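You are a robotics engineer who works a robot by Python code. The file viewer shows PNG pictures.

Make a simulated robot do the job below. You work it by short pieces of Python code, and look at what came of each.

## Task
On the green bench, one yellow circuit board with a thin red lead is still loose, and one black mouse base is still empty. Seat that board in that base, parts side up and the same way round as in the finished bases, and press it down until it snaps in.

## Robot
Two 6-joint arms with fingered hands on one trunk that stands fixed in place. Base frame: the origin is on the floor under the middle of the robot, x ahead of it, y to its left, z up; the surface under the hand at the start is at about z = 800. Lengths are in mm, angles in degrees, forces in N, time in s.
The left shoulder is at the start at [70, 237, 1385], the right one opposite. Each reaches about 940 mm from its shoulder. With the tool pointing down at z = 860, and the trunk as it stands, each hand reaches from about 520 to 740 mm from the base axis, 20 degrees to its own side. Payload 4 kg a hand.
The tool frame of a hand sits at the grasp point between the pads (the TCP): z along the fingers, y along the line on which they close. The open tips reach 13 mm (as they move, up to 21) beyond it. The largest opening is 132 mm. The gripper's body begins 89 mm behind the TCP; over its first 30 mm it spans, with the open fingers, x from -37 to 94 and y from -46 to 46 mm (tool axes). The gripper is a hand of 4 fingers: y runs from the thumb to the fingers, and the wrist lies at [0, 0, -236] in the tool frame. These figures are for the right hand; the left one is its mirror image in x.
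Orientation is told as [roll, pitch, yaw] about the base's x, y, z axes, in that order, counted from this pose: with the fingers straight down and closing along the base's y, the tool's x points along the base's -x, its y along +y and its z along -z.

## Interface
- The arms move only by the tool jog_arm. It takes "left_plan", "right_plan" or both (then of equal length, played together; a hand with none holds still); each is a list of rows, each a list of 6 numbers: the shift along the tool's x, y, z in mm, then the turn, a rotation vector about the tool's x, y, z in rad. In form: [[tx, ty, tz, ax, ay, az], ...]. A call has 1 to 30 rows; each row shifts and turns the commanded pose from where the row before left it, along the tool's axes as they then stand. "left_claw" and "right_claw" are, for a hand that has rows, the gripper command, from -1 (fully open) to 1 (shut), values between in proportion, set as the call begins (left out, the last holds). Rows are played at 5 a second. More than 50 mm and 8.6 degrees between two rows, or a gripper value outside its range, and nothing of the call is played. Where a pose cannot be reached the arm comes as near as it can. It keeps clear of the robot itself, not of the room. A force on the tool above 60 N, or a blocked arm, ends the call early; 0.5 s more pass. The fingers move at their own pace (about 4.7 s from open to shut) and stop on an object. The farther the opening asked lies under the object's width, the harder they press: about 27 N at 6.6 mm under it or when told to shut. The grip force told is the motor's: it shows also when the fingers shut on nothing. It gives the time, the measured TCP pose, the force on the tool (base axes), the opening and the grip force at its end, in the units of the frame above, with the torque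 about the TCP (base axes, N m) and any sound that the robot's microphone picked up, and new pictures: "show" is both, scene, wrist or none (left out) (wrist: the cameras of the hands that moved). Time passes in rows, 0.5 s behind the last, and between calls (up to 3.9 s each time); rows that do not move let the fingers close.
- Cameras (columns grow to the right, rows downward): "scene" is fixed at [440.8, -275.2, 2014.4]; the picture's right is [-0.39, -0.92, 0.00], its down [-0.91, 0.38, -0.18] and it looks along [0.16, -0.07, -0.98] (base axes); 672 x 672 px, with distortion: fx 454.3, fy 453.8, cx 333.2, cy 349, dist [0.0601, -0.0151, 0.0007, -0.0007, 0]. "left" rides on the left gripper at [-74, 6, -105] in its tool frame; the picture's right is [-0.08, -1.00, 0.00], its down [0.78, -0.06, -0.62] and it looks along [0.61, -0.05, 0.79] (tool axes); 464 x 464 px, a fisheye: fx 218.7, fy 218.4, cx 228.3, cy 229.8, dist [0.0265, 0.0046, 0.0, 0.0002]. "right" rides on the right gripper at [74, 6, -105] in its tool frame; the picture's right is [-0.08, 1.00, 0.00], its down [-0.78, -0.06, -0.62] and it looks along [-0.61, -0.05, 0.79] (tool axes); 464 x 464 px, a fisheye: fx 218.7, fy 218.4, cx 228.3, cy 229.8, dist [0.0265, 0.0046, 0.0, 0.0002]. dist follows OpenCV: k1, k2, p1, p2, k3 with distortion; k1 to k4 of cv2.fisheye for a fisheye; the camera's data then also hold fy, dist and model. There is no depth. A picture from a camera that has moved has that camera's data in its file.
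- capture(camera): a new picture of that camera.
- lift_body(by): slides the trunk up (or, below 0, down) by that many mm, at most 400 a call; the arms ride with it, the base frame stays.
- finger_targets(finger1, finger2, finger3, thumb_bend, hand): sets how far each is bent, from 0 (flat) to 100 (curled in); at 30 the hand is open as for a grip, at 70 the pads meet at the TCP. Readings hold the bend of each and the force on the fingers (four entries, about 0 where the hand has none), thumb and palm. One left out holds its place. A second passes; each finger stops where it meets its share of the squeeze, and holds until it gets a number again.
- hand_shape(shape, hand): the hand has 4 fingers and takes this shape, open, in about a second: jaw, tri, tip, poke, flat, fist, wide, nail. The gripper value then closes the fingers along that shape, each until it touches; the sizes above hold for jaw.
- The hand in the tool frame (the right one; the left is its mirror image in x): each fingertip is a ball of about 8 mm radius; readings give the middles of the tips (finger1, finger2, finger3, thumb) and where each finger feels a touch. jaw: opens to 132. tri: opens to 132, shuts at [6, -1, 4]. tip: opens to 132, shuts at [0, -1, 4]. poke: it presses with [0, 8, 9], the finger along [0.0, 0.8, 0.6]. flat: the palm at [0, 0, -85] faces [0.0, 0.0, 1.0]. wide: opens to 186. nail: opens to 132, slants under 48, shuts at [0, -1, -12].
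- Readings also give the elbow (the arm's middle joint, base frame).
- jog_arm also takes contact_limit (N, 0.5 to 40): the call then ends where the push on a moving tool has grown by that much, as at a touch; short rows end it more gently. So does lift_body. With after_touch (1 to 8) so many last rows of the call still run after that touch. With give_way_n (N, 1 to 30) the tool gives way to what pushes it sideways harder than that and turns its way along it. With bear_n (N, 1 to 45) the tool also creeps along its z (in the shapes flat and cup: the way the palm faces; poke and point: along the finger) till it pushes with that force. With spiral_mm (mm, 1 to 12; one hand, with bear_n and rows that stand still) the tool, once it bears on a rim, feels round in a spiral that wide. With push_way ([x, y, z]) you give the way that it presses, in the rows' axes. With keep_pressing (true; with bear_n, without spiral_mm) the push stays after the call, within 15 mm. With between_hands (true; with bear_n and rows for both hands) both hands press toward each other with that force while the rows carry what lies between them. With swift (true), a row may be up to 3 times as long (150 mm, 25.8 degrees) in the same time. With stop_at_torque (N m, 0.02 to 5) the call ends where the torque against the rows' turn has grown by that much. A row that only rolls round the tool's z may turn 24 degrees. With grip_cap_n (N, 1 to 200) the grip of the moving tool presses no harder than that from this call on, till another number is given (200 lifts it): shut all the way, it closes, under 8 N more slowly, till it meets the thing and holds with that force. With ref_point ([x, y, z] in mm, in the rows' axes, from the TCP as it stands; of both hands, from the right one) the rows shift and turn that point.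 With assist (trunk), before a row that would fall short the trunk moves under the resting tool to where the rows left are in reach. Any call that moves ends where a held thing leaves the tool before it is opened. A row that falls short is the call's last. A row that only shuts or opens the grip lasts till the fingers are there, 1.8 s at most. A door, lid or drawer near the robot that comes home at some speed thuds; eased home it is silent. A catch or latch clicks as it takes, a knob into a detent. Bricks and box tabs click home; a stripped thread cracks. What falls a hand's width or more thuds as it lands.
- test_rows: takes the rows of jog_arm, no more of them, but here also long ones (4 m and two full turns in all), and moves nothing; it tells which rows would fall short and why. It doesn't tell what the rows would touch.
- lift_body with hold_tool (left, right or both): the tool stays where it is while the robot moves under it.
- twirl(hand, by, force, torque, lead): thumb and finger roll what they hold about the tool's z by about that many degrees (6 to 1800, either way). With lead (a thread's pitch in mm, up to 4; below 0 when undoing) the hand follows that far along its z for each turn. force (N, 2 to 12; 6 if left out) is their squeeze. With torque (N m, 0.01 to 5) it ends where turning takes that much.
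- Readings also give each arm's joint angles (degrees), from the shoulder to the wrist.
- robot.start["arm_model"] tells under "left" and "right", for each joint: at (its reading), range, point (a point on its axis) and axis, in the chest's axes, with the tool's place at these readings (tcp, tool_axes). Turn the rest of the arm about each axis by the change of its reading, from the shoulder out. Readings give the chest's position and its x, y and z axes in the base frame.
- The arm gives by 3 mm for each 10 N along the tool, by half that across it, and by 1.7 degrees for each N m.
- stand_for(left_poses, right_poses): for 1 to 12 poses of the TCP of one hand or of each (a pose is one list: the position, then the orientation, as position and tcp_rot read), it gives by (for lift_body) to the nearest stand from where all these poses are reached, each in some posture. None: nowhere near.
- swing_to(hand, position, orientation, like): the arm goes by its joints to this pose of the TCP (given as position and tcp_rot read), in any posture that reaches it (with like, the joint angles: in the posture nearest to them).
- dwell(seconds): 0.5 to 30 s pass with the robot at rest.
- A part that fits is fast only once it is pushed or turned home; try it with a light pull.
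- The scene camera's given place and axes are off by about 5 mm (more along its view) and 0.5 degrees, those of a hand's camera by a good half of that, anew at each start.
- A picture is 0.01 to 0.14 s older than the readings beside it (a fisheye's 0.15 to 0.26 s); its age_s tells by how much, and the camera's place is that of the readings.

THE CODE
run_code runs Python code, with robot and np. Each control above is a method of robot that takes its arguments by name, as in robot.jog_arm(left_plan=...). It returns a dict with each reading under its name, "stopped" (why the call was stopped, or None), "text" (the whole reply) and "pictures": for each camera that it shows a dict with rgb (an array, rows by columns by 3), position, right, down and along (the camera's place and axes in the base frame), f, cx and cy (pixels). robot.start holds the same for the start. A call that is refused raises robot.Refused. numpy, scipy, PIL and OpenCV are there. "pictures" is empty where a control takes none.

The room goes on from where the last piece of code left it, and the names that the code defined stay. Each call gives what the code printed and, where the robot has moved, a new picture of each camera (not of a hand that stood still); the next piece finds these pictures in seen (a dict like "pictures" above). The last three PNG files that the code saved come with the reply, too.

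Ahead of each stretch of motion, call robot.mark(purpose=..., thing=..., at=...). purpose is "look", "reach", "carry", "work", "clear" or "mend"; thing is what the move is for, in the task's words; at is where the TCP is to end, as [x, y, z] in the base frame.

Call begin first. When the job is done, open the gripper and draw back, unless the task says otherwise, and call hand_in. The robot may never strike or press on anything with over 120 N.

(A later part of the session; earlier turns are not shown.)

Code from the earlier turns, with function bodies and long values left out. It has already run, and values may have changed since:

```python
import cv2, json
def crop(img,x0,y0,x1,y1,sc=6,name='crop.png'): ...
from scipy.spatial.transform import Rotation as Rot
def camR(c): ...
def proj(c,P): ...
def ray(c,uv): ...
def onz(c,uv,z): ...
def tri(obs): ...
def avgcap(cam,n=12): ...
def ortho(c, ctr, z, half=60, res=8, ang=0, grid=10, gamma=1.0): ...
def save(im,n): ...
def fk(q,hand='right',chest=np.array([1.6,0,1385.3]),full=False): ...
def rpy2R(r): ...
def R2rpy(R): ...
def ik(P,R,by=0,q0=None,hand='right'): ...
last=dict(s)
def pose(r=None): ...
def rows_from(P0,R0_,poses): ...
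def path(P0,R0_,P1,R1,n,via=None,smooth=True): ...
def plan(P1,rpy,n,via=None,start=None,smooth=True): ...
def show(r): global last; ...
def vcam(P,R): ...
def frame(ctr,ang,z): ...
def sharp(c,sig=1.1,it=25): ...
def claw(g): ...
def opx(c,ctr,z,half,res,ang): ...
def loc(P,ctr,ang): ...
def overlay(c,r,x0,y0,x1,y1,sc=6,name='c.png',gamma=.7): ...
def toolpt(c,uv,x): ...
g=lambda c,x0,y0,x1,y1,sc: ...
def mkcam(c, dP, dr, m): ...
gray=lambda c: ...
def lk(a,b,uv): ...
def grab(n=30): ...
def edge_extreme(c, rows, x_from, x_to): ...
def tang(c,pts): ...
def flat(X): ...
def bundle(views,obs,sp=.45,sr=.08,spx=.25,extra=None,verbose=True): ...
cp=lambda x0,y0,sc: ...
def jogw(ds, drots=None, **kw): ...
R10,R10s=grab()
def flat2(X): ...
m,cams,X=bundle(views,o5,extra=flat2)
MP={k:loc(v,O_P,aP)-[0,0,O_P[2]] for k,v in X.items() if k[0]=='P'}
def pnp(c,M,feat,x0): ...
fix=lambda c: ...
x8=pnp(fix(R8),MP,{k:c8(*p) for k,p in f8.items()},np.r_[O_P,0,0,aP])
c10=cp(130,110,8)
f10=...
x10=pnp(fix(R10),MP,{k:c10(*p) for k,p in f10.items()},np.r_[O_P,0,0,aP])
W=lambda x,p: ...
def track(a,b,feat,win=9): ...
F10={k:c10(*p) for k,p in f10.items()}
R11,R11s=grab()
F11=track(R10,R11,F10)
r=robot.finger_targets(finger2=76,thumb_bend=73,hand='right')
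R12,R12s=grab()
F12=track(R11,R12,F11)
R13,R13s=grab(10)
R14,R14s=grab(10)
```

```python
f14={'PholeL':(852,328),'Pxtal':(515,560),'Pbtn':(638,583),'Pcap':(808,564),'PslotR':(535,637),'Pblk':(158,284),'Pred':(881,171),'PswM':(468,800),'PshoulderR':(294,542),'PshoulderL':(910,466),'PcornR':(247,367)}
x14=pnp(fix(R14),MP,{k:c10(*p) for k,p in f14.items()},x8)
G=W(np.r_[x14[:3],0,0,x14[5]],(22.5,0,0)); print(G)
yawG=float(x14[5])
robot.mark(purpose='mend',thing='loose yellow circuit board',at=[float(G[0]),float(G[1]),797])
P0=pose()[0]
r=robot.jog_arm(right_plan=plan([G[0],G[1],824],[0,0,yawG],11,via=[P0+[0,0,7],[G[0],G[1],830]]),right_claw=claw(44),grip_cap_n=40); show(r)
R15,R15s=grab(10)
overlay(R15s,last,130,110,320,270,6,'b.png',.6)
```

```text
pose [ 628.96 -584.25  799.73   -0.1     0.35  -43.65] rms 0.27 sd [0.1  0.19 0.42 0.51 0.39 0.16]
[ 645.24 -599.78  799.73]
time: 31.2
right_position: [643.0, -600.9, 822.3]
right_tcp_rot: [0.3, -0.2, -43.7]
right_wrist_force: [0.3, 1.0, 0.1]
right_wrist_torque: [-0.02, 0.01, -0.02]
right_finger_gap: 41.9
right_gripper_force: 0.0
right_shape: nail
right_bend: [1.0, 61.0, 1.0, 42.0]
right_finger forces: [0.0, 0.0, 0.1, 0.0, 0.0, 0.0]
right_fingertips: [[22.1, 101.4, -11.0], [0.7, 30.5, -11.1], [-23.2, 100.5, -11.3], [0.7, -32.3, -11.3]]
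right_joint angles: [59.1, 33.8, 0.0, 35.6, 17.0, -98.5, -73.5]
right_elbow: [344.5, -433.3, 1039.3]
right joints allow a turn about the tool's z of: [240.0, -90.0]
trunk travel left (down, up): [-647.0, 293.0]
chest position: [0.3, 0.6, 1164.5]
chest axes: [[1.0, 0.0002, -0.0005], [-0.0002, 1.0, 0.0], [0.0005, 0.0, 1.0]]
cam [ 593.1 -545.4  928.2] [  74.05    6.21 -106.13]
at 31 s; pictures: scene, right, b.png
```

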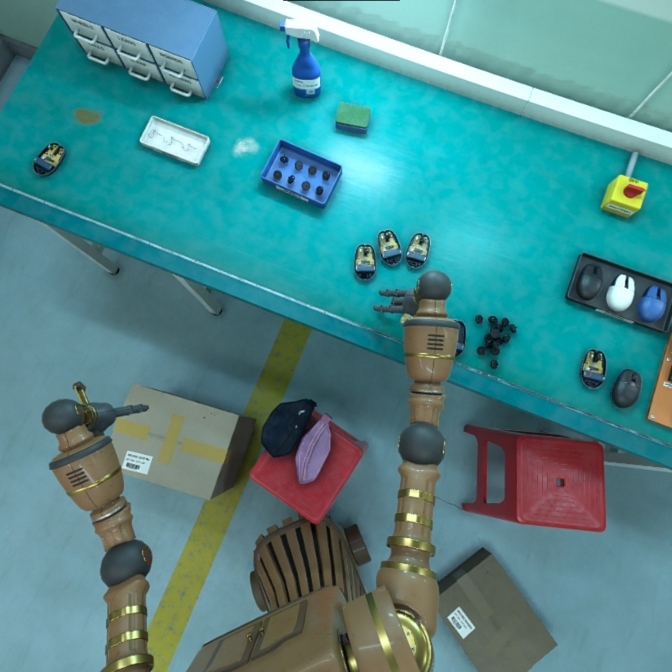

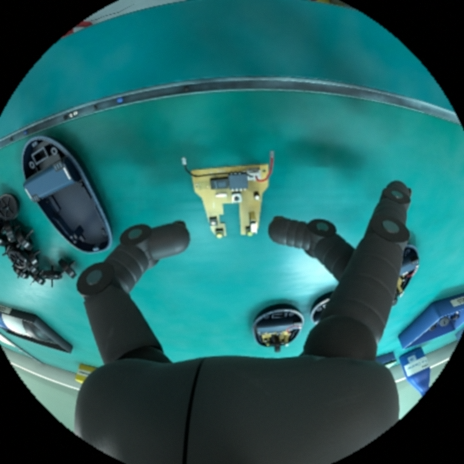

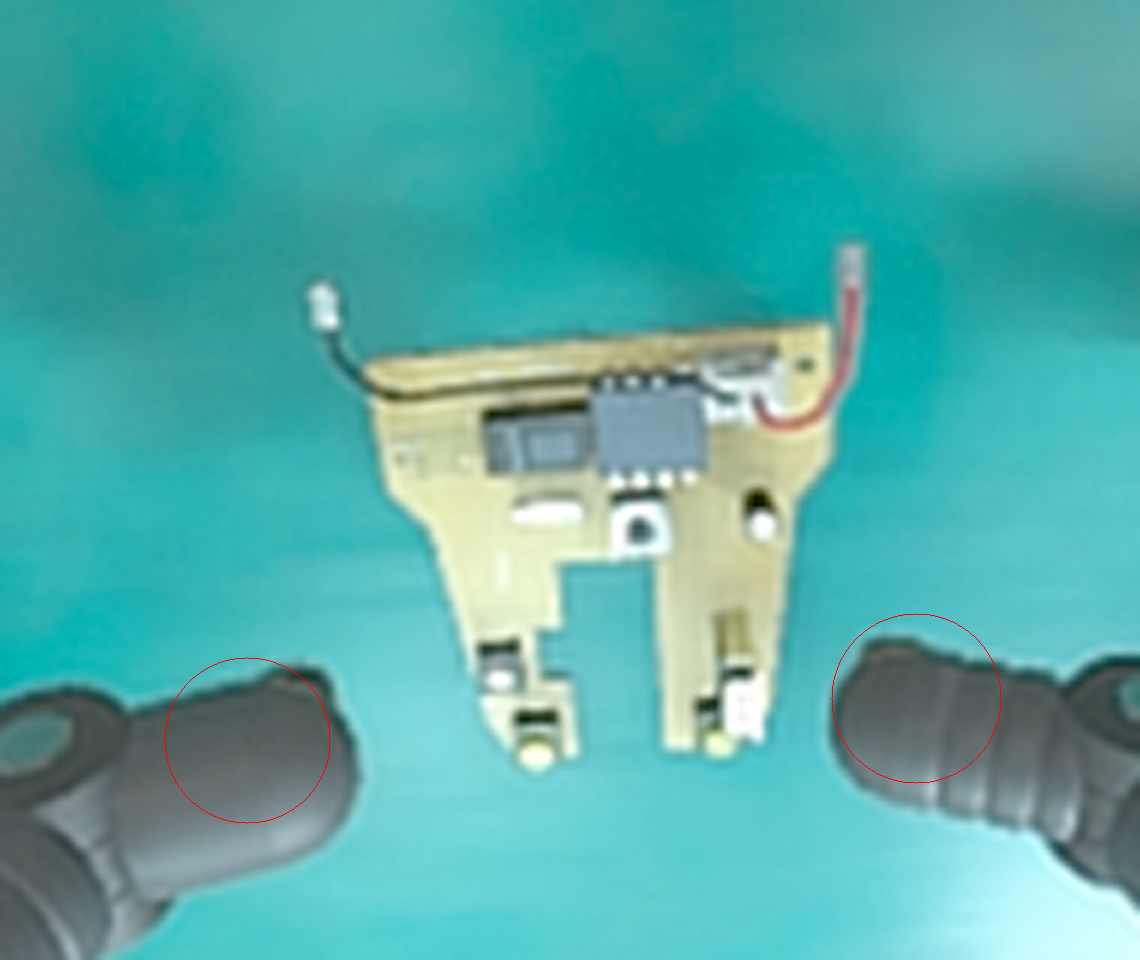

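```python
c15=cp(130,110,6)
f15={'PholeL':(805,364),'Pxtal':(548,511),'Pbtn':(640,529),'Pcap':(762,524),'PslotR':(558,563),'Pblk':(323,306),'Pred':(851,266),'PswM':(499,678),'PshoulderR':(386,491),'PshoulderL':(833,458),'PcornR':(362,360),'PswR':(536,755),'PswL':(719,742),'Penc':(743,706)}
x15=pnp(fix(R15),MP,{k:c15(*p) for k,p in f15.items()},x14)
camT=np.array([74.2,5.7,-105.8])
tcp=lambda c:c['position']-c['pose'][1]@camT
G=W(np.r_[x15[:3],0,0,x15[5]],(22.2,0,0)); d=G-tcp(R15); print(G,tcp(R15),d)
P0=pose()[0]; T=np.array([P0[0]+d[0],P0[1]+d[1],795.0])
robot.mark(purpose='reach',thing='loose yellow circuit board',at=[float(T[0]),float(T[1]),796])
r=robot.jog_arm(right_plan=plan(T,[0,0,float(x15[5])],9,via=[[T[0],T[1],818],[T[0],T[1],802]]),contact_limit=2,right_claw=claw(46)); show(r)
R16,R16s=grab(10)
overlay(R16s,last,130,110,320,290,6,'b.png',.6)
```

```text
pose [ 629.33 -584.74  798.86    0.31    0.25  -43.4 ] rms 0.26 sd [0.15 0.16 0.4  0.46 0.34 0.17]
[ 645.46 -599.99  798.86] [ 643.46 -600.64  822.63] [  2.     0.65 -23.77]
time: 34.1
right_position: [646.1, -599.1, 796.7]
right_tcp_rot: [-0.3, 0.2, -43.3]
right_wrist_force: [0.8, -0.2, 0.8]
right_wrist_torque: [0.02, -0.03, 0.04]
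right_finger_gap: 47.6
right_gripper_force: 0.0
right_shape: nail
right_bend: [1.0, 60.0, 1.0, 42.0]
right_finger forces: [0.0, 0.9, 0.0, 0.1, 0.0, 0.0]
right_fingertips: [[22.1, 101.4, -11.0], [-0.7, 31.4, -11.3], [-23.2, 100.5, -11.3], [-0.3, -33.6, -12.0]]
right_touch: [-, [-2.3, 27.2, -0.9], -, -]
right_joint angles: [61.0, 32.6, 0.0, 28.4, 15.0, -93.5, -75.0]
right_elbow: [348.8, -431.6, 1043.3]
right joints allow a turn about the tool's z of: [240.0, -90.0]
trunk travel left (down, up): [-647.0, 293.0]
chest position: [0.2, 0.7, 1164.5]
chest axes: [[1.0, -0.0001, -0.0002], [0.0001, 1.0, -0.0001], [0.0002, 0.0001, 1.0]]
stopped in row 9 (right hand): the force on the tool changed by as much as was asked; the commanded pose now lies on the row's line, as far along as the tool got
cam [ 597.1 -544.4  903.1] [  73.55    5.65 -106.17]
at 34 s; pictures: scene, right, b.png
```

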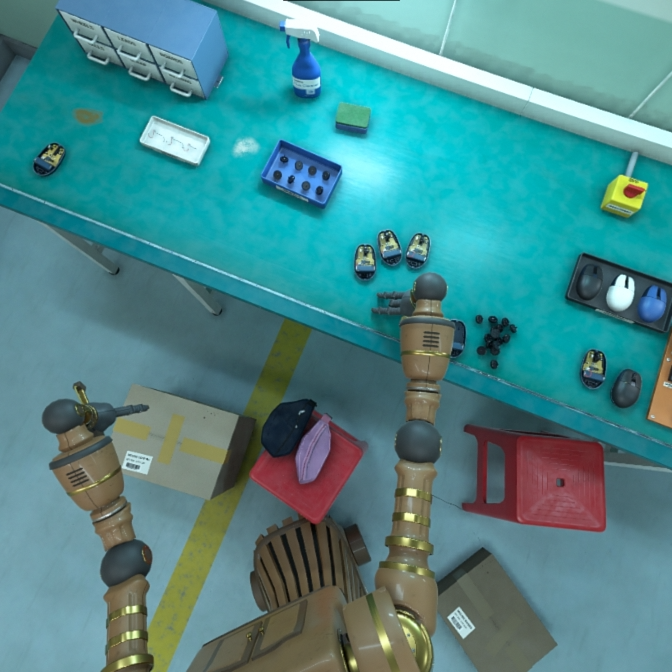

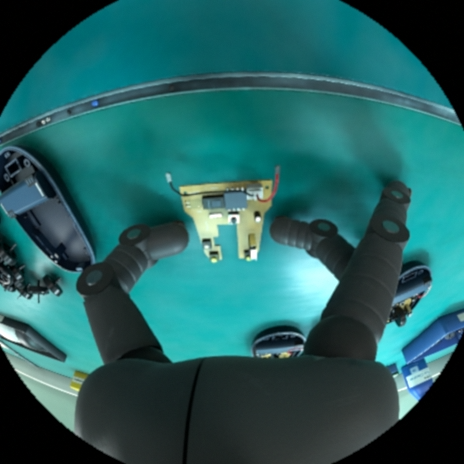

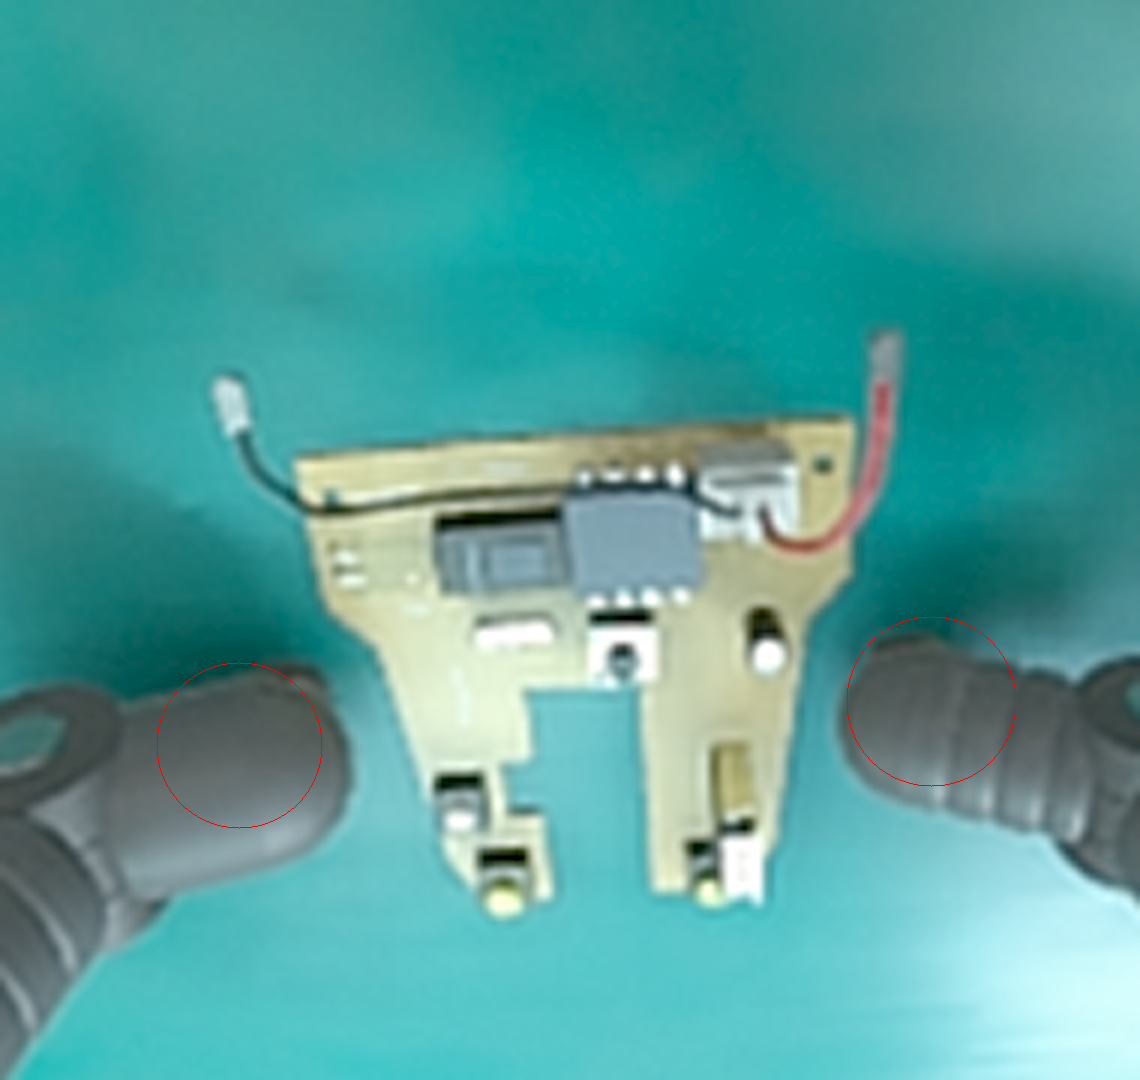

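```python
r=robot.jog_arm(right_plan=[[0]*6]*3,bear_n=3); show(r)
if r['right_finger forces'][4]>0.4 and r['right_finger forces'][1]>0.4:
    r=robot.jog_arm(right_plan=[[0]*6]*7,bear_n=3,grip_cap_n=5,right_claw=1); show(r)
R17,R17s=grab(10)
overlay(R17s,last,130,110,320,290,6,'b.png',.6)
```

```text
time: 35.0
right_position: [646.3, -599.0, 796.2]
right_tcp_rot: [-0.2, 0.2, -43.3]
right_wrist_force: [-0.3, 1.3, 2.2]
right_mean force: [0.1, 0.26, 1.88]
right_wrist_torque: [0.08, -0.05, 0.0]
right_finger_gap: 47.5
right_gripper_force: 0.3
right_shape: nail
right_bend: [1.0, 60.0, 1.0, 42.0]
right_finger forces: [0.0, 2.4, 0.0, 0.0, 0.1, 0.1]
right_fingertips: [[22.1, 101.4, -11.0], [-0.7, 31.4, -11.3], [-23.2, 100.5, -11.3], [-0.3, -33.6, -12.0]]
right_touch: [-, [-1.2, 26.5, -3.1], -, -]
right_joint angles: [61.2, 32.5, 0.0, 28.0, 15.0, -93.2, -75.1]
right_elbow: [351.1, -429.2, 1048.7]
right joints allow a turn about the tool's z of: [240.0, -90.0]
trunk travel left (down, up): [-647.0, 293.0]
chest position: [0.0, 0.8, 1164.6]
chest axes: [[1.0, -0.0002, -0.0001], [0.0002, 1.0, -0.0002], [0.0001, 0.0002, 1.0]]
cam [ 597.2 -544.4  902.6] [  73.55    5.69 -106.16]
at 35 s; pictures: scene, b.png
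```

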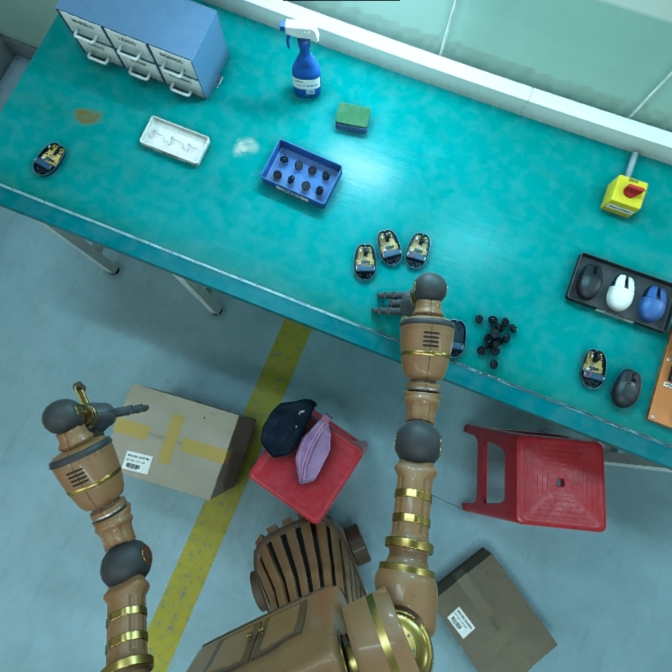

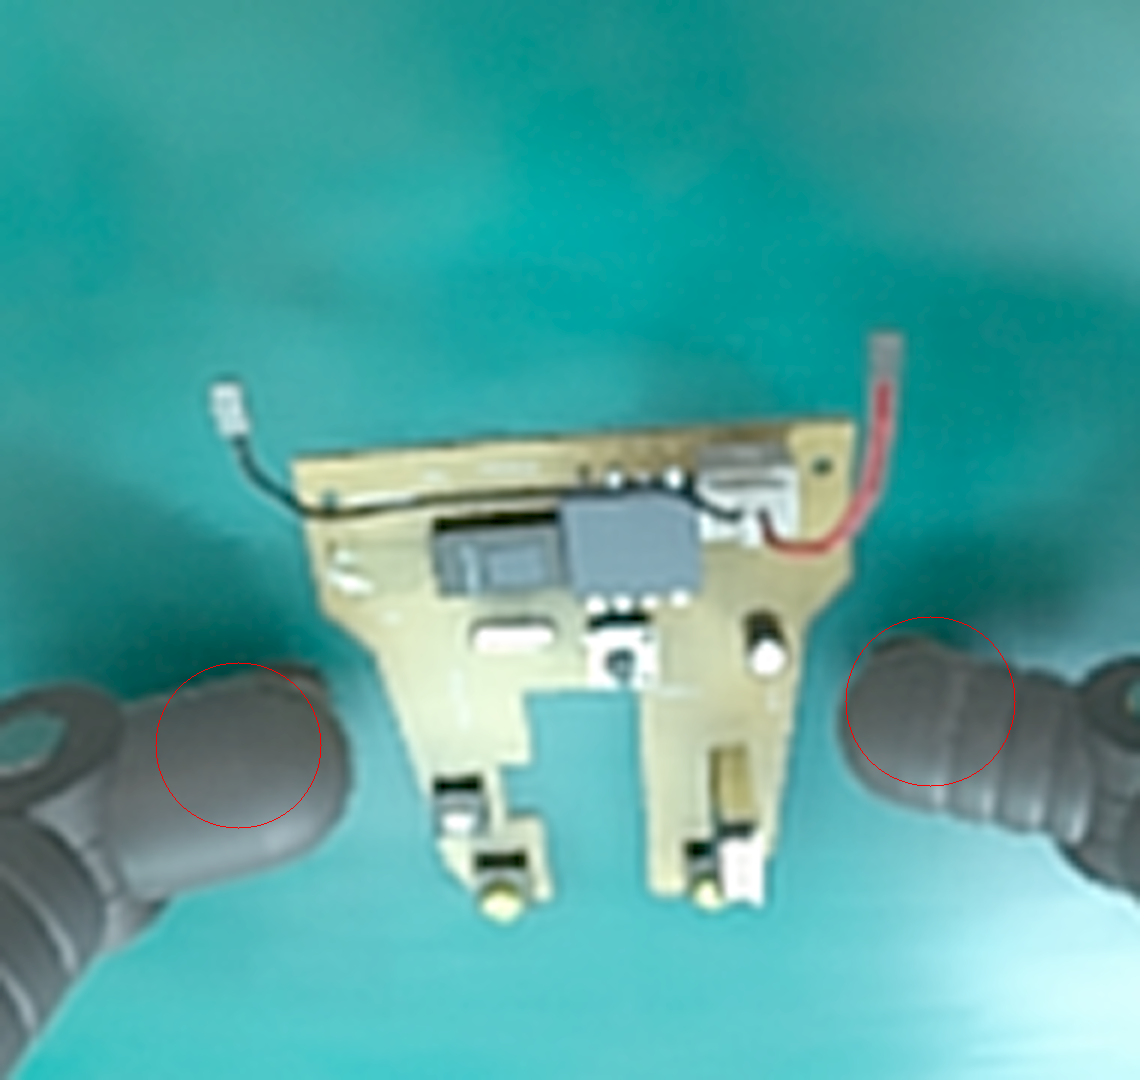

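```python
r=robot.jog_arm(right_plan=[[0,0,0,float(np.radians(-0.4)),0,0]]*2+[[0]*6],bear_n=3); show(r)
if r['right_finger forces'][4]>0.4 and r['right_finger forces'][1]>0.4:
    r=robot.jog_arm(right_plan=[[0]*6]*7,bear_n=3,grip_cap_n=5,right_claw=1); show(r)
R17,R17s=grab(10)
overlay(R17s,last,130,110,320,290,6,'b.png',.6)
```

```text
time: 36.1
right_position: [646.4, -600.0, 798.8]
right_tcp_rot: [0.7, 0.4, -43.3]
right_wrist_force: [1.4, 0.5, 1.5]
right_wrist_torque: [0.19, -0.11, 0.04]
right_finger_gap: 40.9
right_gripper_force: 0.0
right_shape: nail
right_bend: [5.0, 62.0, 5.0, 42.0]
right_finger forces: [2.0, 0.1, 0.2, 0.0, 0.1, 0.1]
right_fingertips: [[23.5, 98.1, -8.3], [-0.7, 27.7, -10.6], [-22.3, 98.8, -8.8], [0.7, -31.7, -12.2]]
right_touch: [[22.9, 96.6, -1.8], -, -, -]
right_joint angles: [61.1, 32.8, 0.0, 27.9, 16.0, -93.1, -75.4]
right_elbow: [348.0, -431.4, 1045.5]
right joints allow a turn about the tool's z of: [240.0, -90.0]
trunk travel left (down, up): [-647.0, 293.0]
chest position: [0.1, 1.2, 1164.5]
chest axes: [[1.0, -0.0001, -0.0001], [0.0001, 1.0, -0.0006], [0.0001, 0.0006, 1.0]]
cam [ 596.5 -544.4  903.1] [  75.17    7.51 -103.69]
at 36 s; pictures: scene, right, b.png
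```

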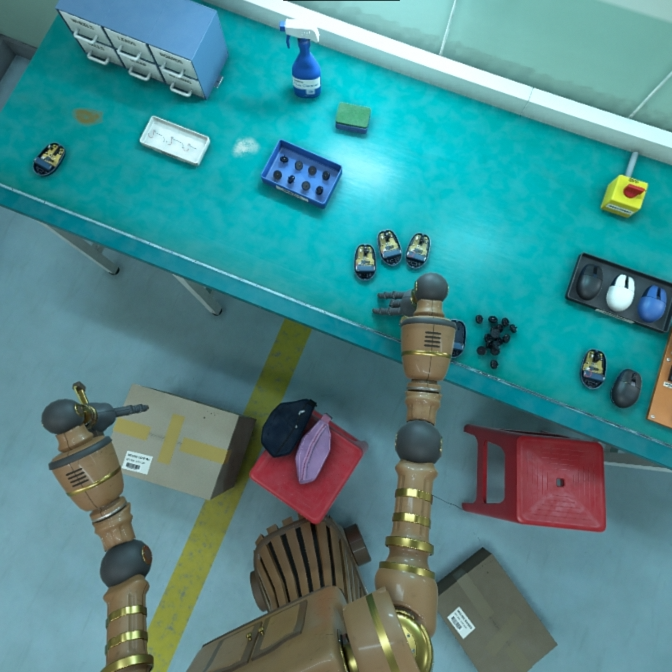

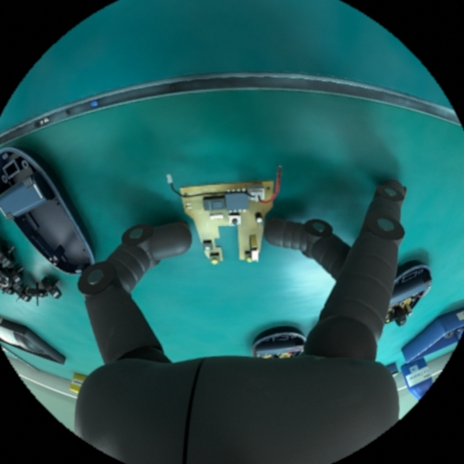

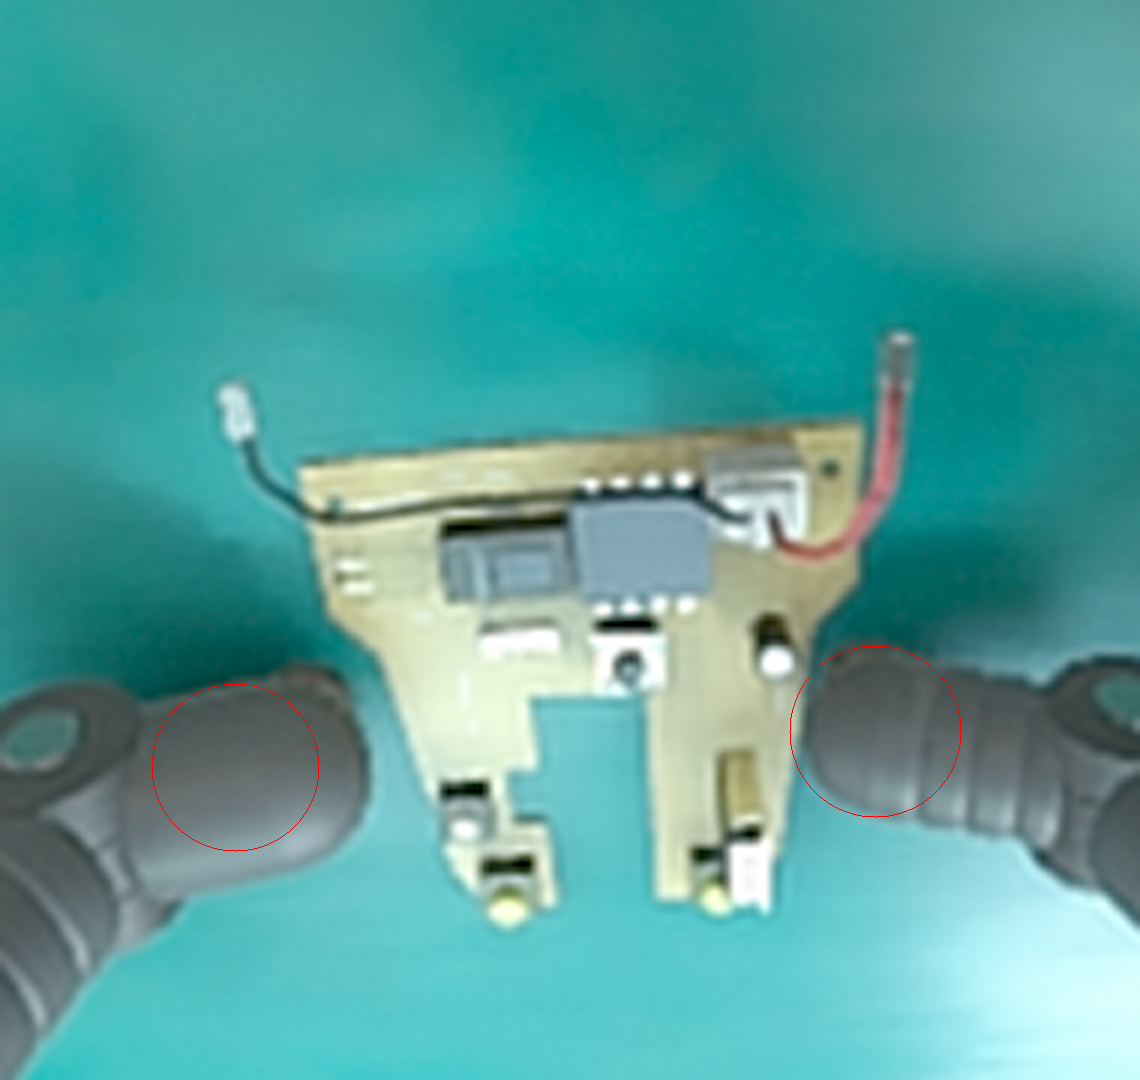

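```python
r=robot.jog_arm(right_plan=[[0,0,0,float(np.radians(-0.5)),0,0]]+[[0]*6]*3,bear_n=3.5); show(r)
if r['right_finger forces'][4]>0.4 and r['right_finger forces'][1]>0.4:
    r=robot.jog_arm(right_plan=[[0]*6]*7,bear_n=3.5,grip_cap_n=5,right_claw=1); show(r)
R17,R17s=grab(10)
overlay(R17s,last,130,110,320,290,6,'b.png',.6)
```

```text
time: 37.6
right_position: [645.6, -598.1, 796.8]
right_tcp_rot: [1.1, 0.2, -43.3]
right_wrist_force: [-0.7, 1.9, 4.2]
right_mean force: [0.56, 0.62, 3.85]
right_wrist_torque: [-0.04, 0.03, 0.02]
right_finger_gap: 47.8
right_gripper_force: 0.0
right_shape: nail
right_bend: [3.0, 60.0, 1.0, 42.0]
right_finger forces: [0.0, 2.0, 0.0, 0.0, 2.4, 0.1]
right_fingertips: [[23.3, 99.9, -8.4], [-0.2, 31.3, -10.3], [-22.9, 101.3, -10.9], [0.0, -33.8, -12.9]]
right_touch: [-, [-1.5, 27.5, -1.9], -, [0.5, -31.9, -3.0]]
right_joint angles: [60.1, 33.1, 0.0, 29.5, 16.9, -93.5, -75.1]
right_elbow: [346.2, -431.4, 1043.1]
right joints allow a turn about the tool's z of: [240.0, -90.0]
trunk travel left (down, up): [-647.0, 293.0]
chest position: [0.2, 1.1, 1163.7]
chest axes: [[1.0, 0.0014, 0.0], [-0.0014, 1.0, -0.0005], [0.0, 0.0005, 1.0]]
time: 40.1
right_position: [647.1, -598.2, 798.1]
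right_tcp_rot: [1.7, 0.1, -43.2]
right_wrist_force: [2.5, 1.9, 3.5]
right_mean force: [1.05, 1.1, 3.92]
right_wrist_torque: [0.25, -0.2, -0.06]
right_finger_gap: 31.3
right_gripper_force: 4.7
right_shape: nail
right_bend: [10.0, 66.0, 8.0, 46.0]
right_finger forces: [2.2, 4.2, 1.1, 0.0, 4.2, 0.1]
right_fingertips: [[23.3, 94.2, -5.3], [-0.6, 23.1, -11.1], [-23.2, 95.7, -6.0], [0.4, -27.6, -12.1]]
right_touch: [[22.5, 93.6, 1.0], [4.7, 18.1, -3.1], [-23.1, 95.2, 1.2], [6.2, -21.5, -3.0]]
right_joint angles: [59.7, 33.3, 0.0, 30.3, 17.8, -93.7, -75.0]
right_elbow: [345.2, -432.0, 1038.3]
right joints allow a turn about the tool's z of: [240.0, -90.0]
trunk travel left (down, up): [-647.0, 293.0]
chest position: [-0.6, 1.2, 1164.6]
chest axes: [[1.0, 0.0003, -0.0002], [-0.0003, 1.0, -0.0004], [0.0002, 0.0004, 1.0]]
cam [ 595.4 -545.4  904.2] [  74.02    6.24 -105.83]
at 40 s; pictures: scene, right, b.png
```

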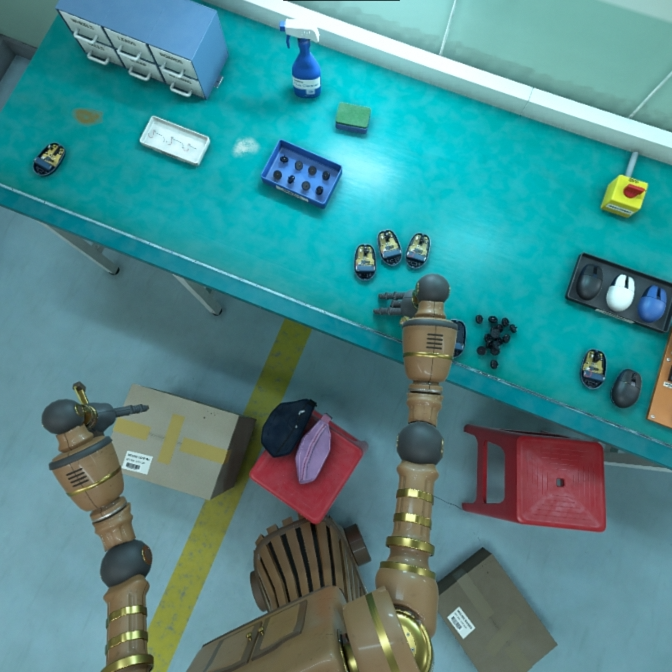

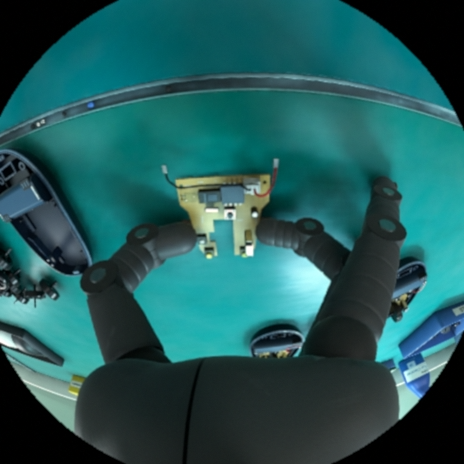

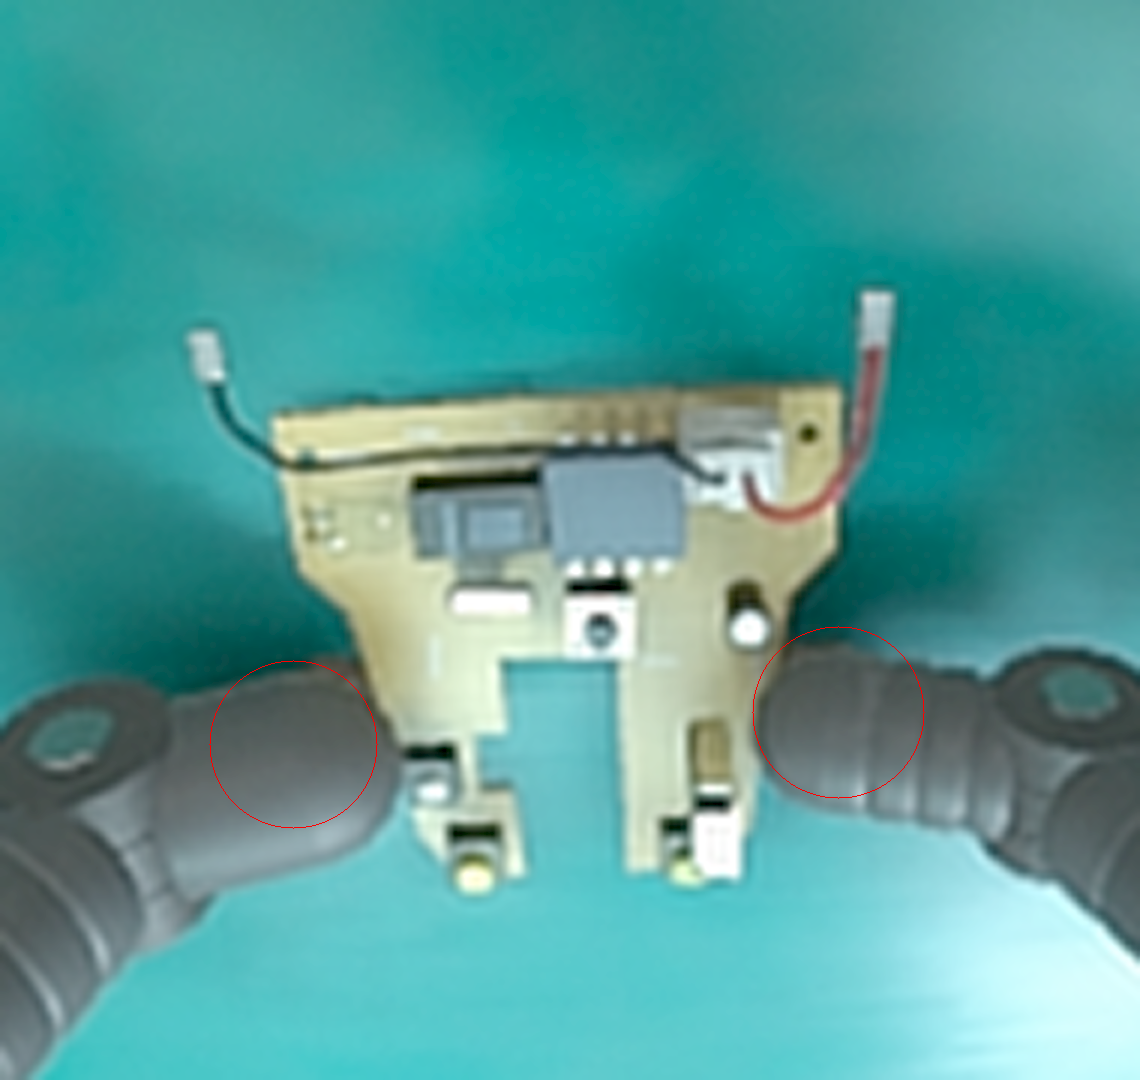

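```python
f17={'PholeL':(808,433),'Pxtal':(491,602),'Pbtn':(601,630),'Pcap':(749,627),'PslotR':(501,661),'Pblk':(206,355),'Pred':(877,319),'PswM':(432,790),'PshoulderR':(299,574),'PshoulderL':(838,550),'PcornR':(272,416),'PcornL':(842,385),'PswR':(475,876),'Penc':(716,842)}
F17={k:c15(*p) for k,p in f17.items()}
x17=pnp(fix(R17),MP,F17,x15)
robot.mark(purpose='carry',thing='loose yellow circuit board',at=[647,-598.2,808])
jogw([[0,0,3],[0,0,5],[0,0,3],[0,0,0]])
R18,R18s=grab(10); F18=track(R17,R18,F17); x18=pnp(fix(R18),MP,F18,x17)
overlay(R18s,last,130,110,320,290,6,'b.png',.6)
```

```text
pose [ 627.1  -581.3   801.37    1.88    0.06  -44.84] rms 0.31 sd [0.15 0.12 0.32 0.43 0.3  0.17]
time: 41.5
right_position: [646.6, -599.3, 806.7]
right_tcp_rot: [1.0, 0.1, -43.2]
right_wrist_force: [-0.1, -0.6, -0.4]
right_wrist_torque: [0.02, 0.0, 0.04]
right_finger_gap: 31.3
right_gripper_force: 4.9
right_shape: nail
right_bend: [15.0, 66.0, 11.0, 46.0]
right_finger forces: [0.0, 4.2, 0.0, 0.0, 4.2, 0.1]
right_fingertips: [[22.1, 88.5, -0.9], [-0.6, 23.1, -11.1], [-23.4, 92.1, -3.4], [0.4, -27.6, -12.1]]
right_touch: [-, [4.3, 18.4, -2.7], -, [5.3, -22.2, -3.7]]
right_joint angles: [59.6, 33.3, 0.0, 32.0, 17.3, -95.5, -74.6]
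right_elbow: [343.9, -434.4, 1040.9]
right joints allow a turn about the tool's z of: [240.0, -90.0]
trunk travel left (down, up): [-647.0, 293.0]
chest position: [-0.4, 0.2, 1165.2]
chest axes: [[1.0, -0.0005, -0.0003], [0.0005, 1.0, 0.0001], [0.0003, -0.0001, 1.0]]
cam [ 594.8 -544.7  913.4] [  75.32    6.2  -106.48]
pose [ 626.   -581.77  809.52    0.41   -1.39  -45.29] rms 2.75 sd [0.2  0.14 0.41 0.47 0.36 0.2 ]
at 42 s; pictures: scene, right, b.png
```

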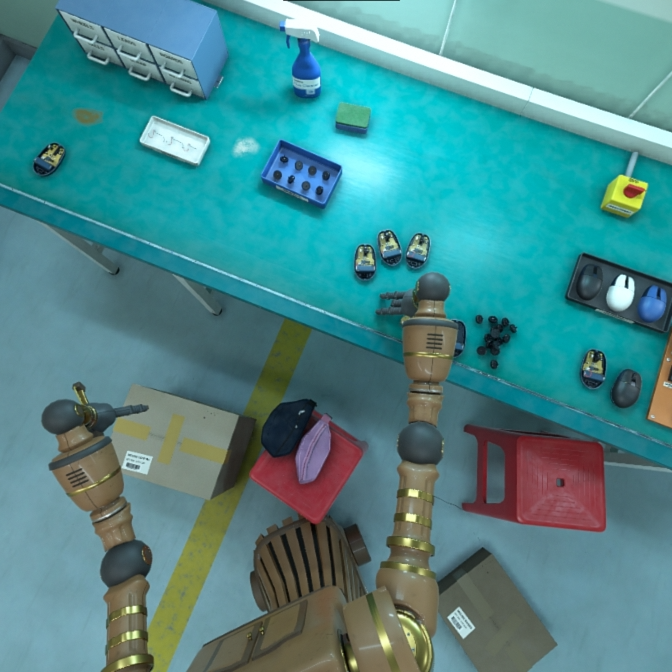

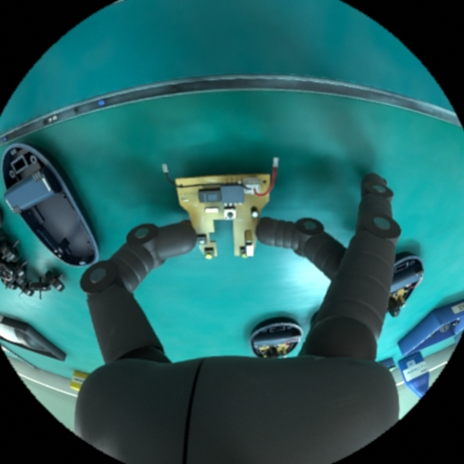

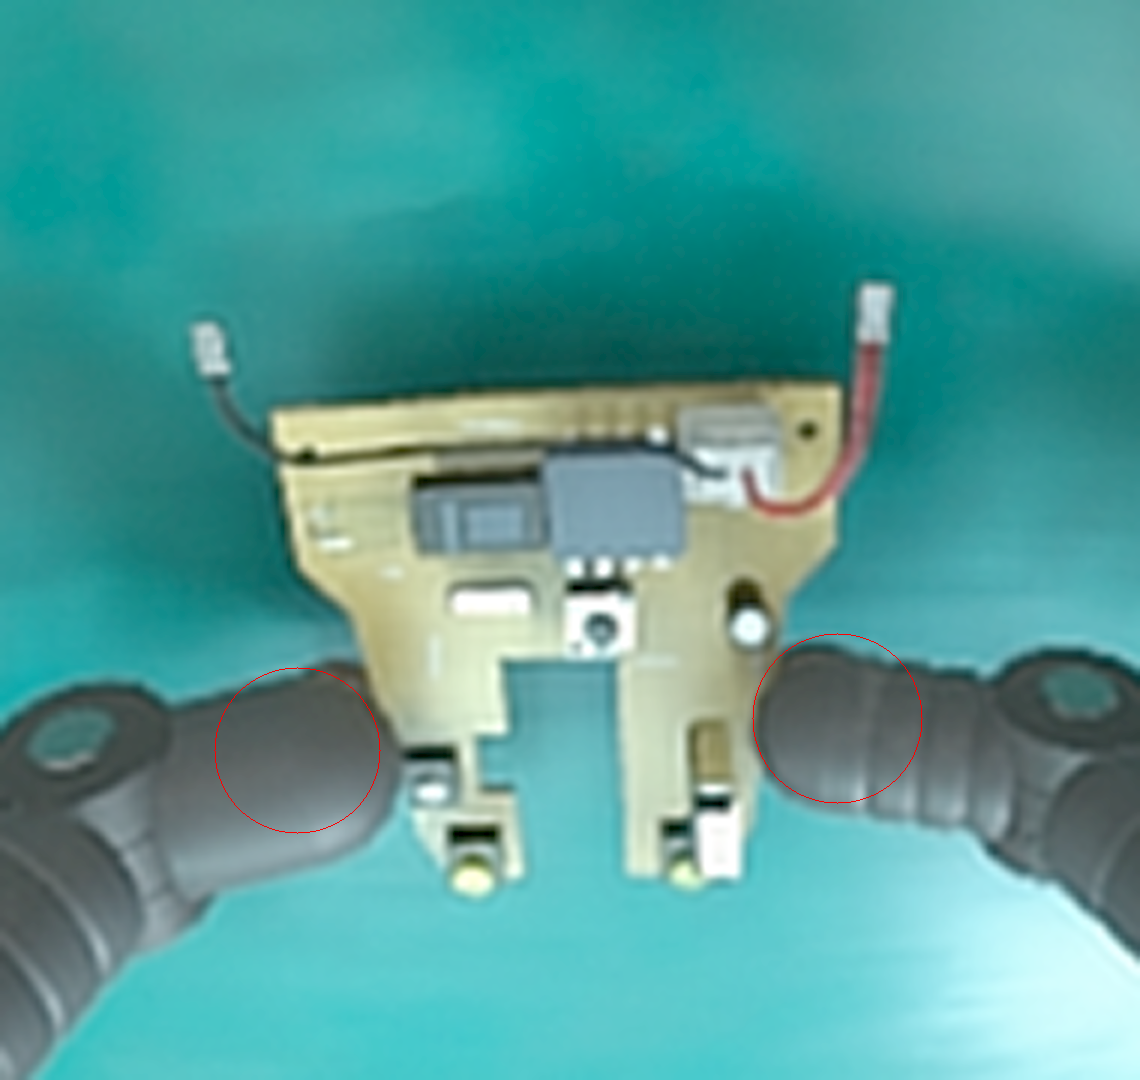

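```python
def track(a,b,feat,win=7,mx=1.5):
    ks=list(feat); p=np.float32([feat[k] for k in ks])
    q=cv2.calcOpticalFlowPyrLK(np.ascontiguousarray(a['rgb'][...,0]),np.ascontiguousarray(b['rgb'][...,0]),p,None,winSize=(win,win),maxLevel=0)[0]
    d=q-p; md=np.median(d,0)
    return {k:v for k,v,e in zip(ks,q,d) if np.linalg.norm(e-md)<mx}
F18=track(R17,R18,F17); print(len(F18)); x18=pnp(fix(R18),MP,F18,x17)
aB=-35.3; O_B=frame(X['Btabrear'],aB,805.7)([(44.2,0)])[0]
MB={k:loc(v,O_B,aB)-[0,0,O_B[2]] for k,v in X.items() if k[0]!='P'}; print(O_B,MB)
E=lambda x:Rot.from_euler('xyz',x[3:],degrees=True).as_matrix()
def tool_for(xnow,xt,c):
    dR=E(xt)@E(xnow).T
    return xt[:3]+dR@(tcp(c)-xnow[:3]),dR@c['pose'][1]
xt=np.r_[O_B[:2],822.5,0.5,x18[4],aB]
Pt,Rt=tool_for(x18,xt,R18); print(Pt,R2rpy(Rt))
P0=tcp(R18)
rows=plan(Pt,R2rpy(Rt),11,via=[P0+[0,0,24],P0+[0,0,24],Pt+[0,0,8]],start=(P0,pose()[1]))
print(robot.test_rows(right_plan=rows)['text'])
print(np.array([p for p,_ in path(P0,pose()[1],Pt,Rt,11,via=[P0+[0,0,24],P0+[0,0,24],Pt+[0,0,8]])]))
robot.mark(purpose='carry',thing='loose yellow circuit board',at=[float(Pt[0]),float(Pt[1]),808])
r=robot.jog_arm(right_plan=rows+[[0]*6]); show(r)
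R19,R19s=grab(20); F19=track(R17,R19,F17); print(len(F19)); x19=pnp(fix(R19),MP,F19,xt)
def over2(c,marks,x0,y0,x1,y1,sc,name,gamma=.6):
    im=cv2.resize(c['rgb'][y0:y1,x0:x1],None,fx=sc,fy=sc,interpolation=cv2.INTER_CUBIC); im=(255*(im/255.)**gamma).astype(np.uint8)
    for uv,col in marks:
        for p in np.reshape(uv,(-1,2)): cv2.circle(im,tuple(int(v) for v in ((p-[x0,y0]+.5)*sc)),2,col,-1)
    save(im,name)
xB=np.r_[O_B,0,0,aB]
over2(R19s,[(proj(fix(R19),W(xB,list(MB.values()))),(255,0,0)),(list(F19.values()),(255,0,255))],155,115,305,275,8,'b.png')
```

```text
14
pose [ 625.69 -581.55  810.25    0.92   -0.78  -44.99] rms 0.35 sd [0.13 0.12 0.3  0.41 0.33 0.16]
[ 539.97 -673.34  805.7 ] {'BbossL': array([-32.25,  14.29,   2.1 ]), 'BbossR': array([-32.33, -14.26,   2.1 ]), 'Brect': array([-34.79,   0.18,   3.52]), 'Btabrear': array([-44.2 ,  -0.  ,   2.73]), 'Btabfront': array([53.84, -0.06,  4.33]), 'BcontL': array([-14.96,  24.75,  11.49]), 'BcontR': array([-14.89, -24.67,  11.49]), 'BpinRbase': array([ -0.22, -21.82,  -0.38]), 'BpegLbase': array([40.36, 13.97, -2.76]), 'Bpostbase': array([32.06, -8.93, -4.24]), 'Bposttop1': array([32.97, -8.94, 11.16]), 'Bposttop2': array([38.03, -9.04, 11.14]), 'BpadRfront': array([ 12.25, -18.81,  -1.6 ]), 's1': array([-48.08,  38.06,  -7.14]), 's2': array([-48.7 ,  33.55,  -7.24])}
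[ 562.89 -686.31  819.62] [  0.58   0.11 -33.51]
every row is in reach
right fingertips at the last pose, as now bent (base frame): [[592.0, -601.0, 822.0], [575.0, -669.0, 832.0], [632.0, -624.0, 824.0], [546.0, -711.0, 832.0]]
[[ 646.11 -598.18  809.55]
 [ 645.91 -598.39  814.71]
 [ 644.37 -600.03  820.58]
 [ 639.12 -605.59  825.26]
 [ 627.97 -617.39  827.79]
 [ 611.1  -635.26  828.13]
 [ 591.96 -655.53  826.83]
 [ 575.76 -672.68  824.61]
 [ 566.26 -682.74  822.22]
 [ 563.15 -686.03  820.35]
 [ 562.89 -686.31  819.62]]
time: 44.4
right_position: [561.4, -687.2, 819.1]
right_tcp_rot: [0.5, 0.3, -34.1]
right_wrist_force: [0.0, -0.9, 0.3]
right_wrist_torque: [0.03, -0.02, 0.0]
right_finger_gap: 30.7
right_gripper_force: 4.8
right_shape: nail
right_bend: [17.0, 65.0, 13.0, 47.0]
right_finger forces: [0.0, 4.5, 0.0, 0.0, 4.4, 0.0]
right_fingertips: [[22.8, 86.6, 0.9], [0.0, 22.0, -9.4], [-23.2, 90.2, -1.3], [-0.1, -27.1, -13.1]]
right_touch: [-, [5.1, 19.3, -2.7], -, [6.1, -20.3, -4.8]]
right_joint angles: [49.7, 45.6, 0.0, 41.4, 28.5, -99.8, -88.8]
right_elbow: [283.9, -493.6, 1028.8]
right joints allow a turn about the tool's z of: [260.0, -80.0]
trunk travel left (down, up): [-647.0, 293.0]
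chest position: [-0.2, 0.3, 1165.2]
chest axes: [[1.0, 0.0002, -0.0005], [-0.0002, 1.0, 0.0001], [0.0005, -0.0001, 1.0]]
cam [ 503.2 -642.   925.4] [  74.09    5.72 -105.87]
8
pose [ 540.15 -673.22  820.93   -2.1    -0.89  -35.85] rms 0.43 sd [0.22 0.19 0.45 2.01 1.05 0.91]
at 44 s; pictures: scene, right, b.png
```

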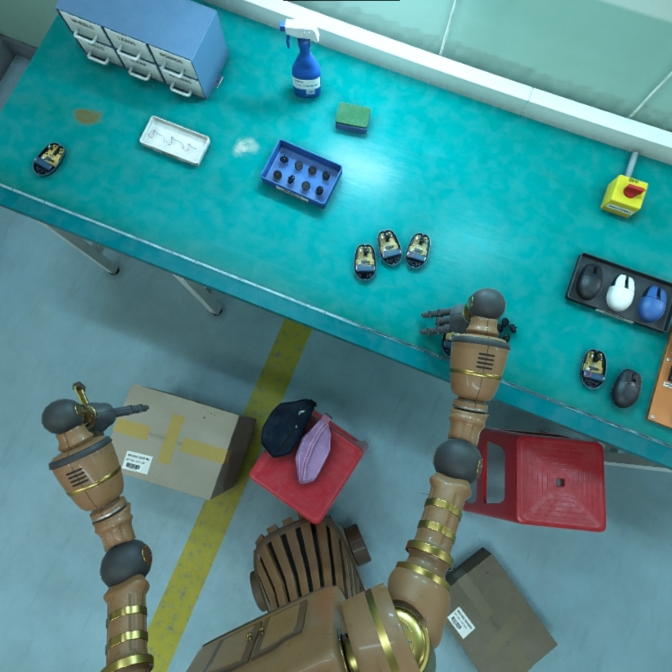

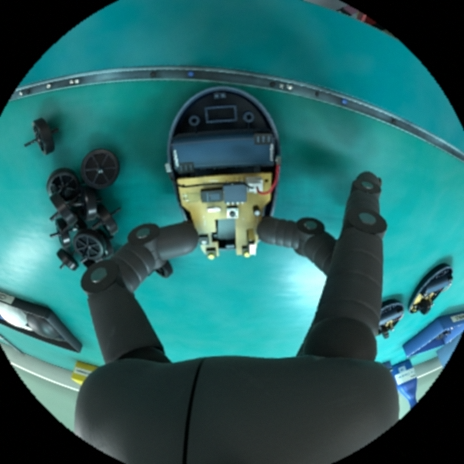

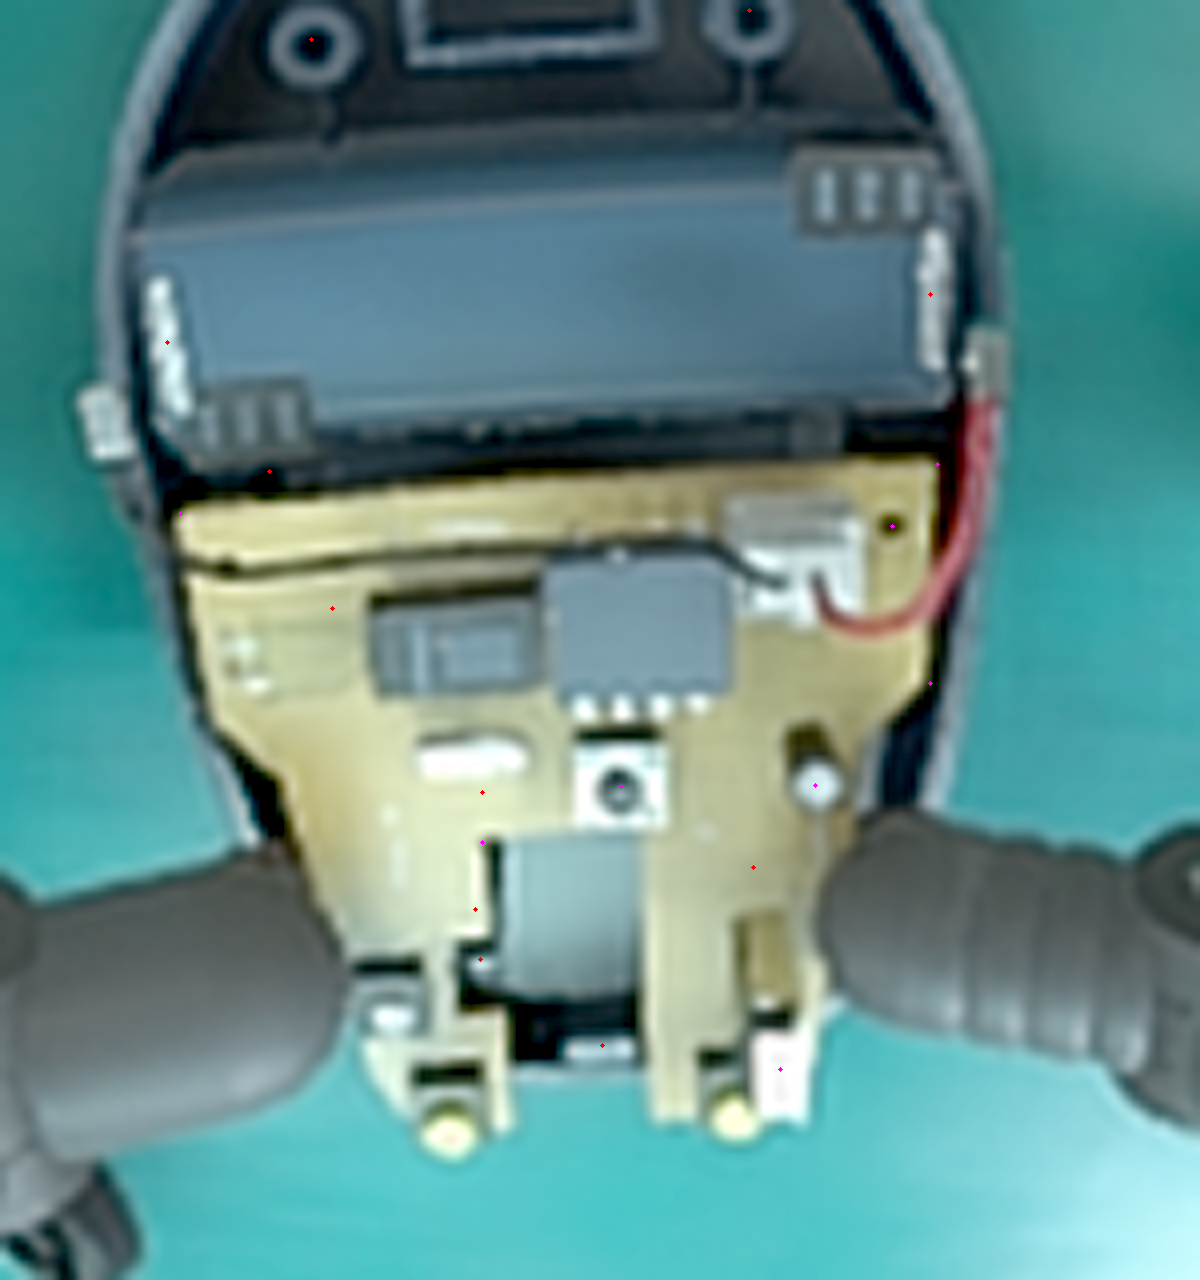

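```python
c19=cp(155,115,8)
f19={'PholeL':(892,525),'Pxtal':(471,759),'Pbtn':(620,790),'Pcap':(817,786),'PslotR':(484,838),'Pblk':(105,423),'Pred':(985,362),'PswM':(391,1014),'PshoulderR':(213,718),'PshoulderL':(932,678),'PcornR':(176,510),'PcornL':(939,458),'PswR':(449,1134),'PswL':(735,1118),'Penc':(780,1074)}
F19={k:c19(*p) for k,p in f19.items()}
C19=fix(R19); x19=pnp(C19,MP,F19,xt)
over2(R19s,[(proj(C19,W(xB,list(MB.values()))),(255,0,0))],155,75,305,185,9,'a.png')
save(ortho(fix(R19s),W(x19,(20,0,0)),W(x19,(20,0,0))[2],40,12,ang=x19[5],grid=5),'b.png')
```

```text
pose [ 539.46 -673.04  821.69   -0.96   -1.48  -35.47] rms 0.32 sd [0.12 0.11 0.26 0.39 0.28 0.16]
at 44 s; pictures: a.png, b.png
```

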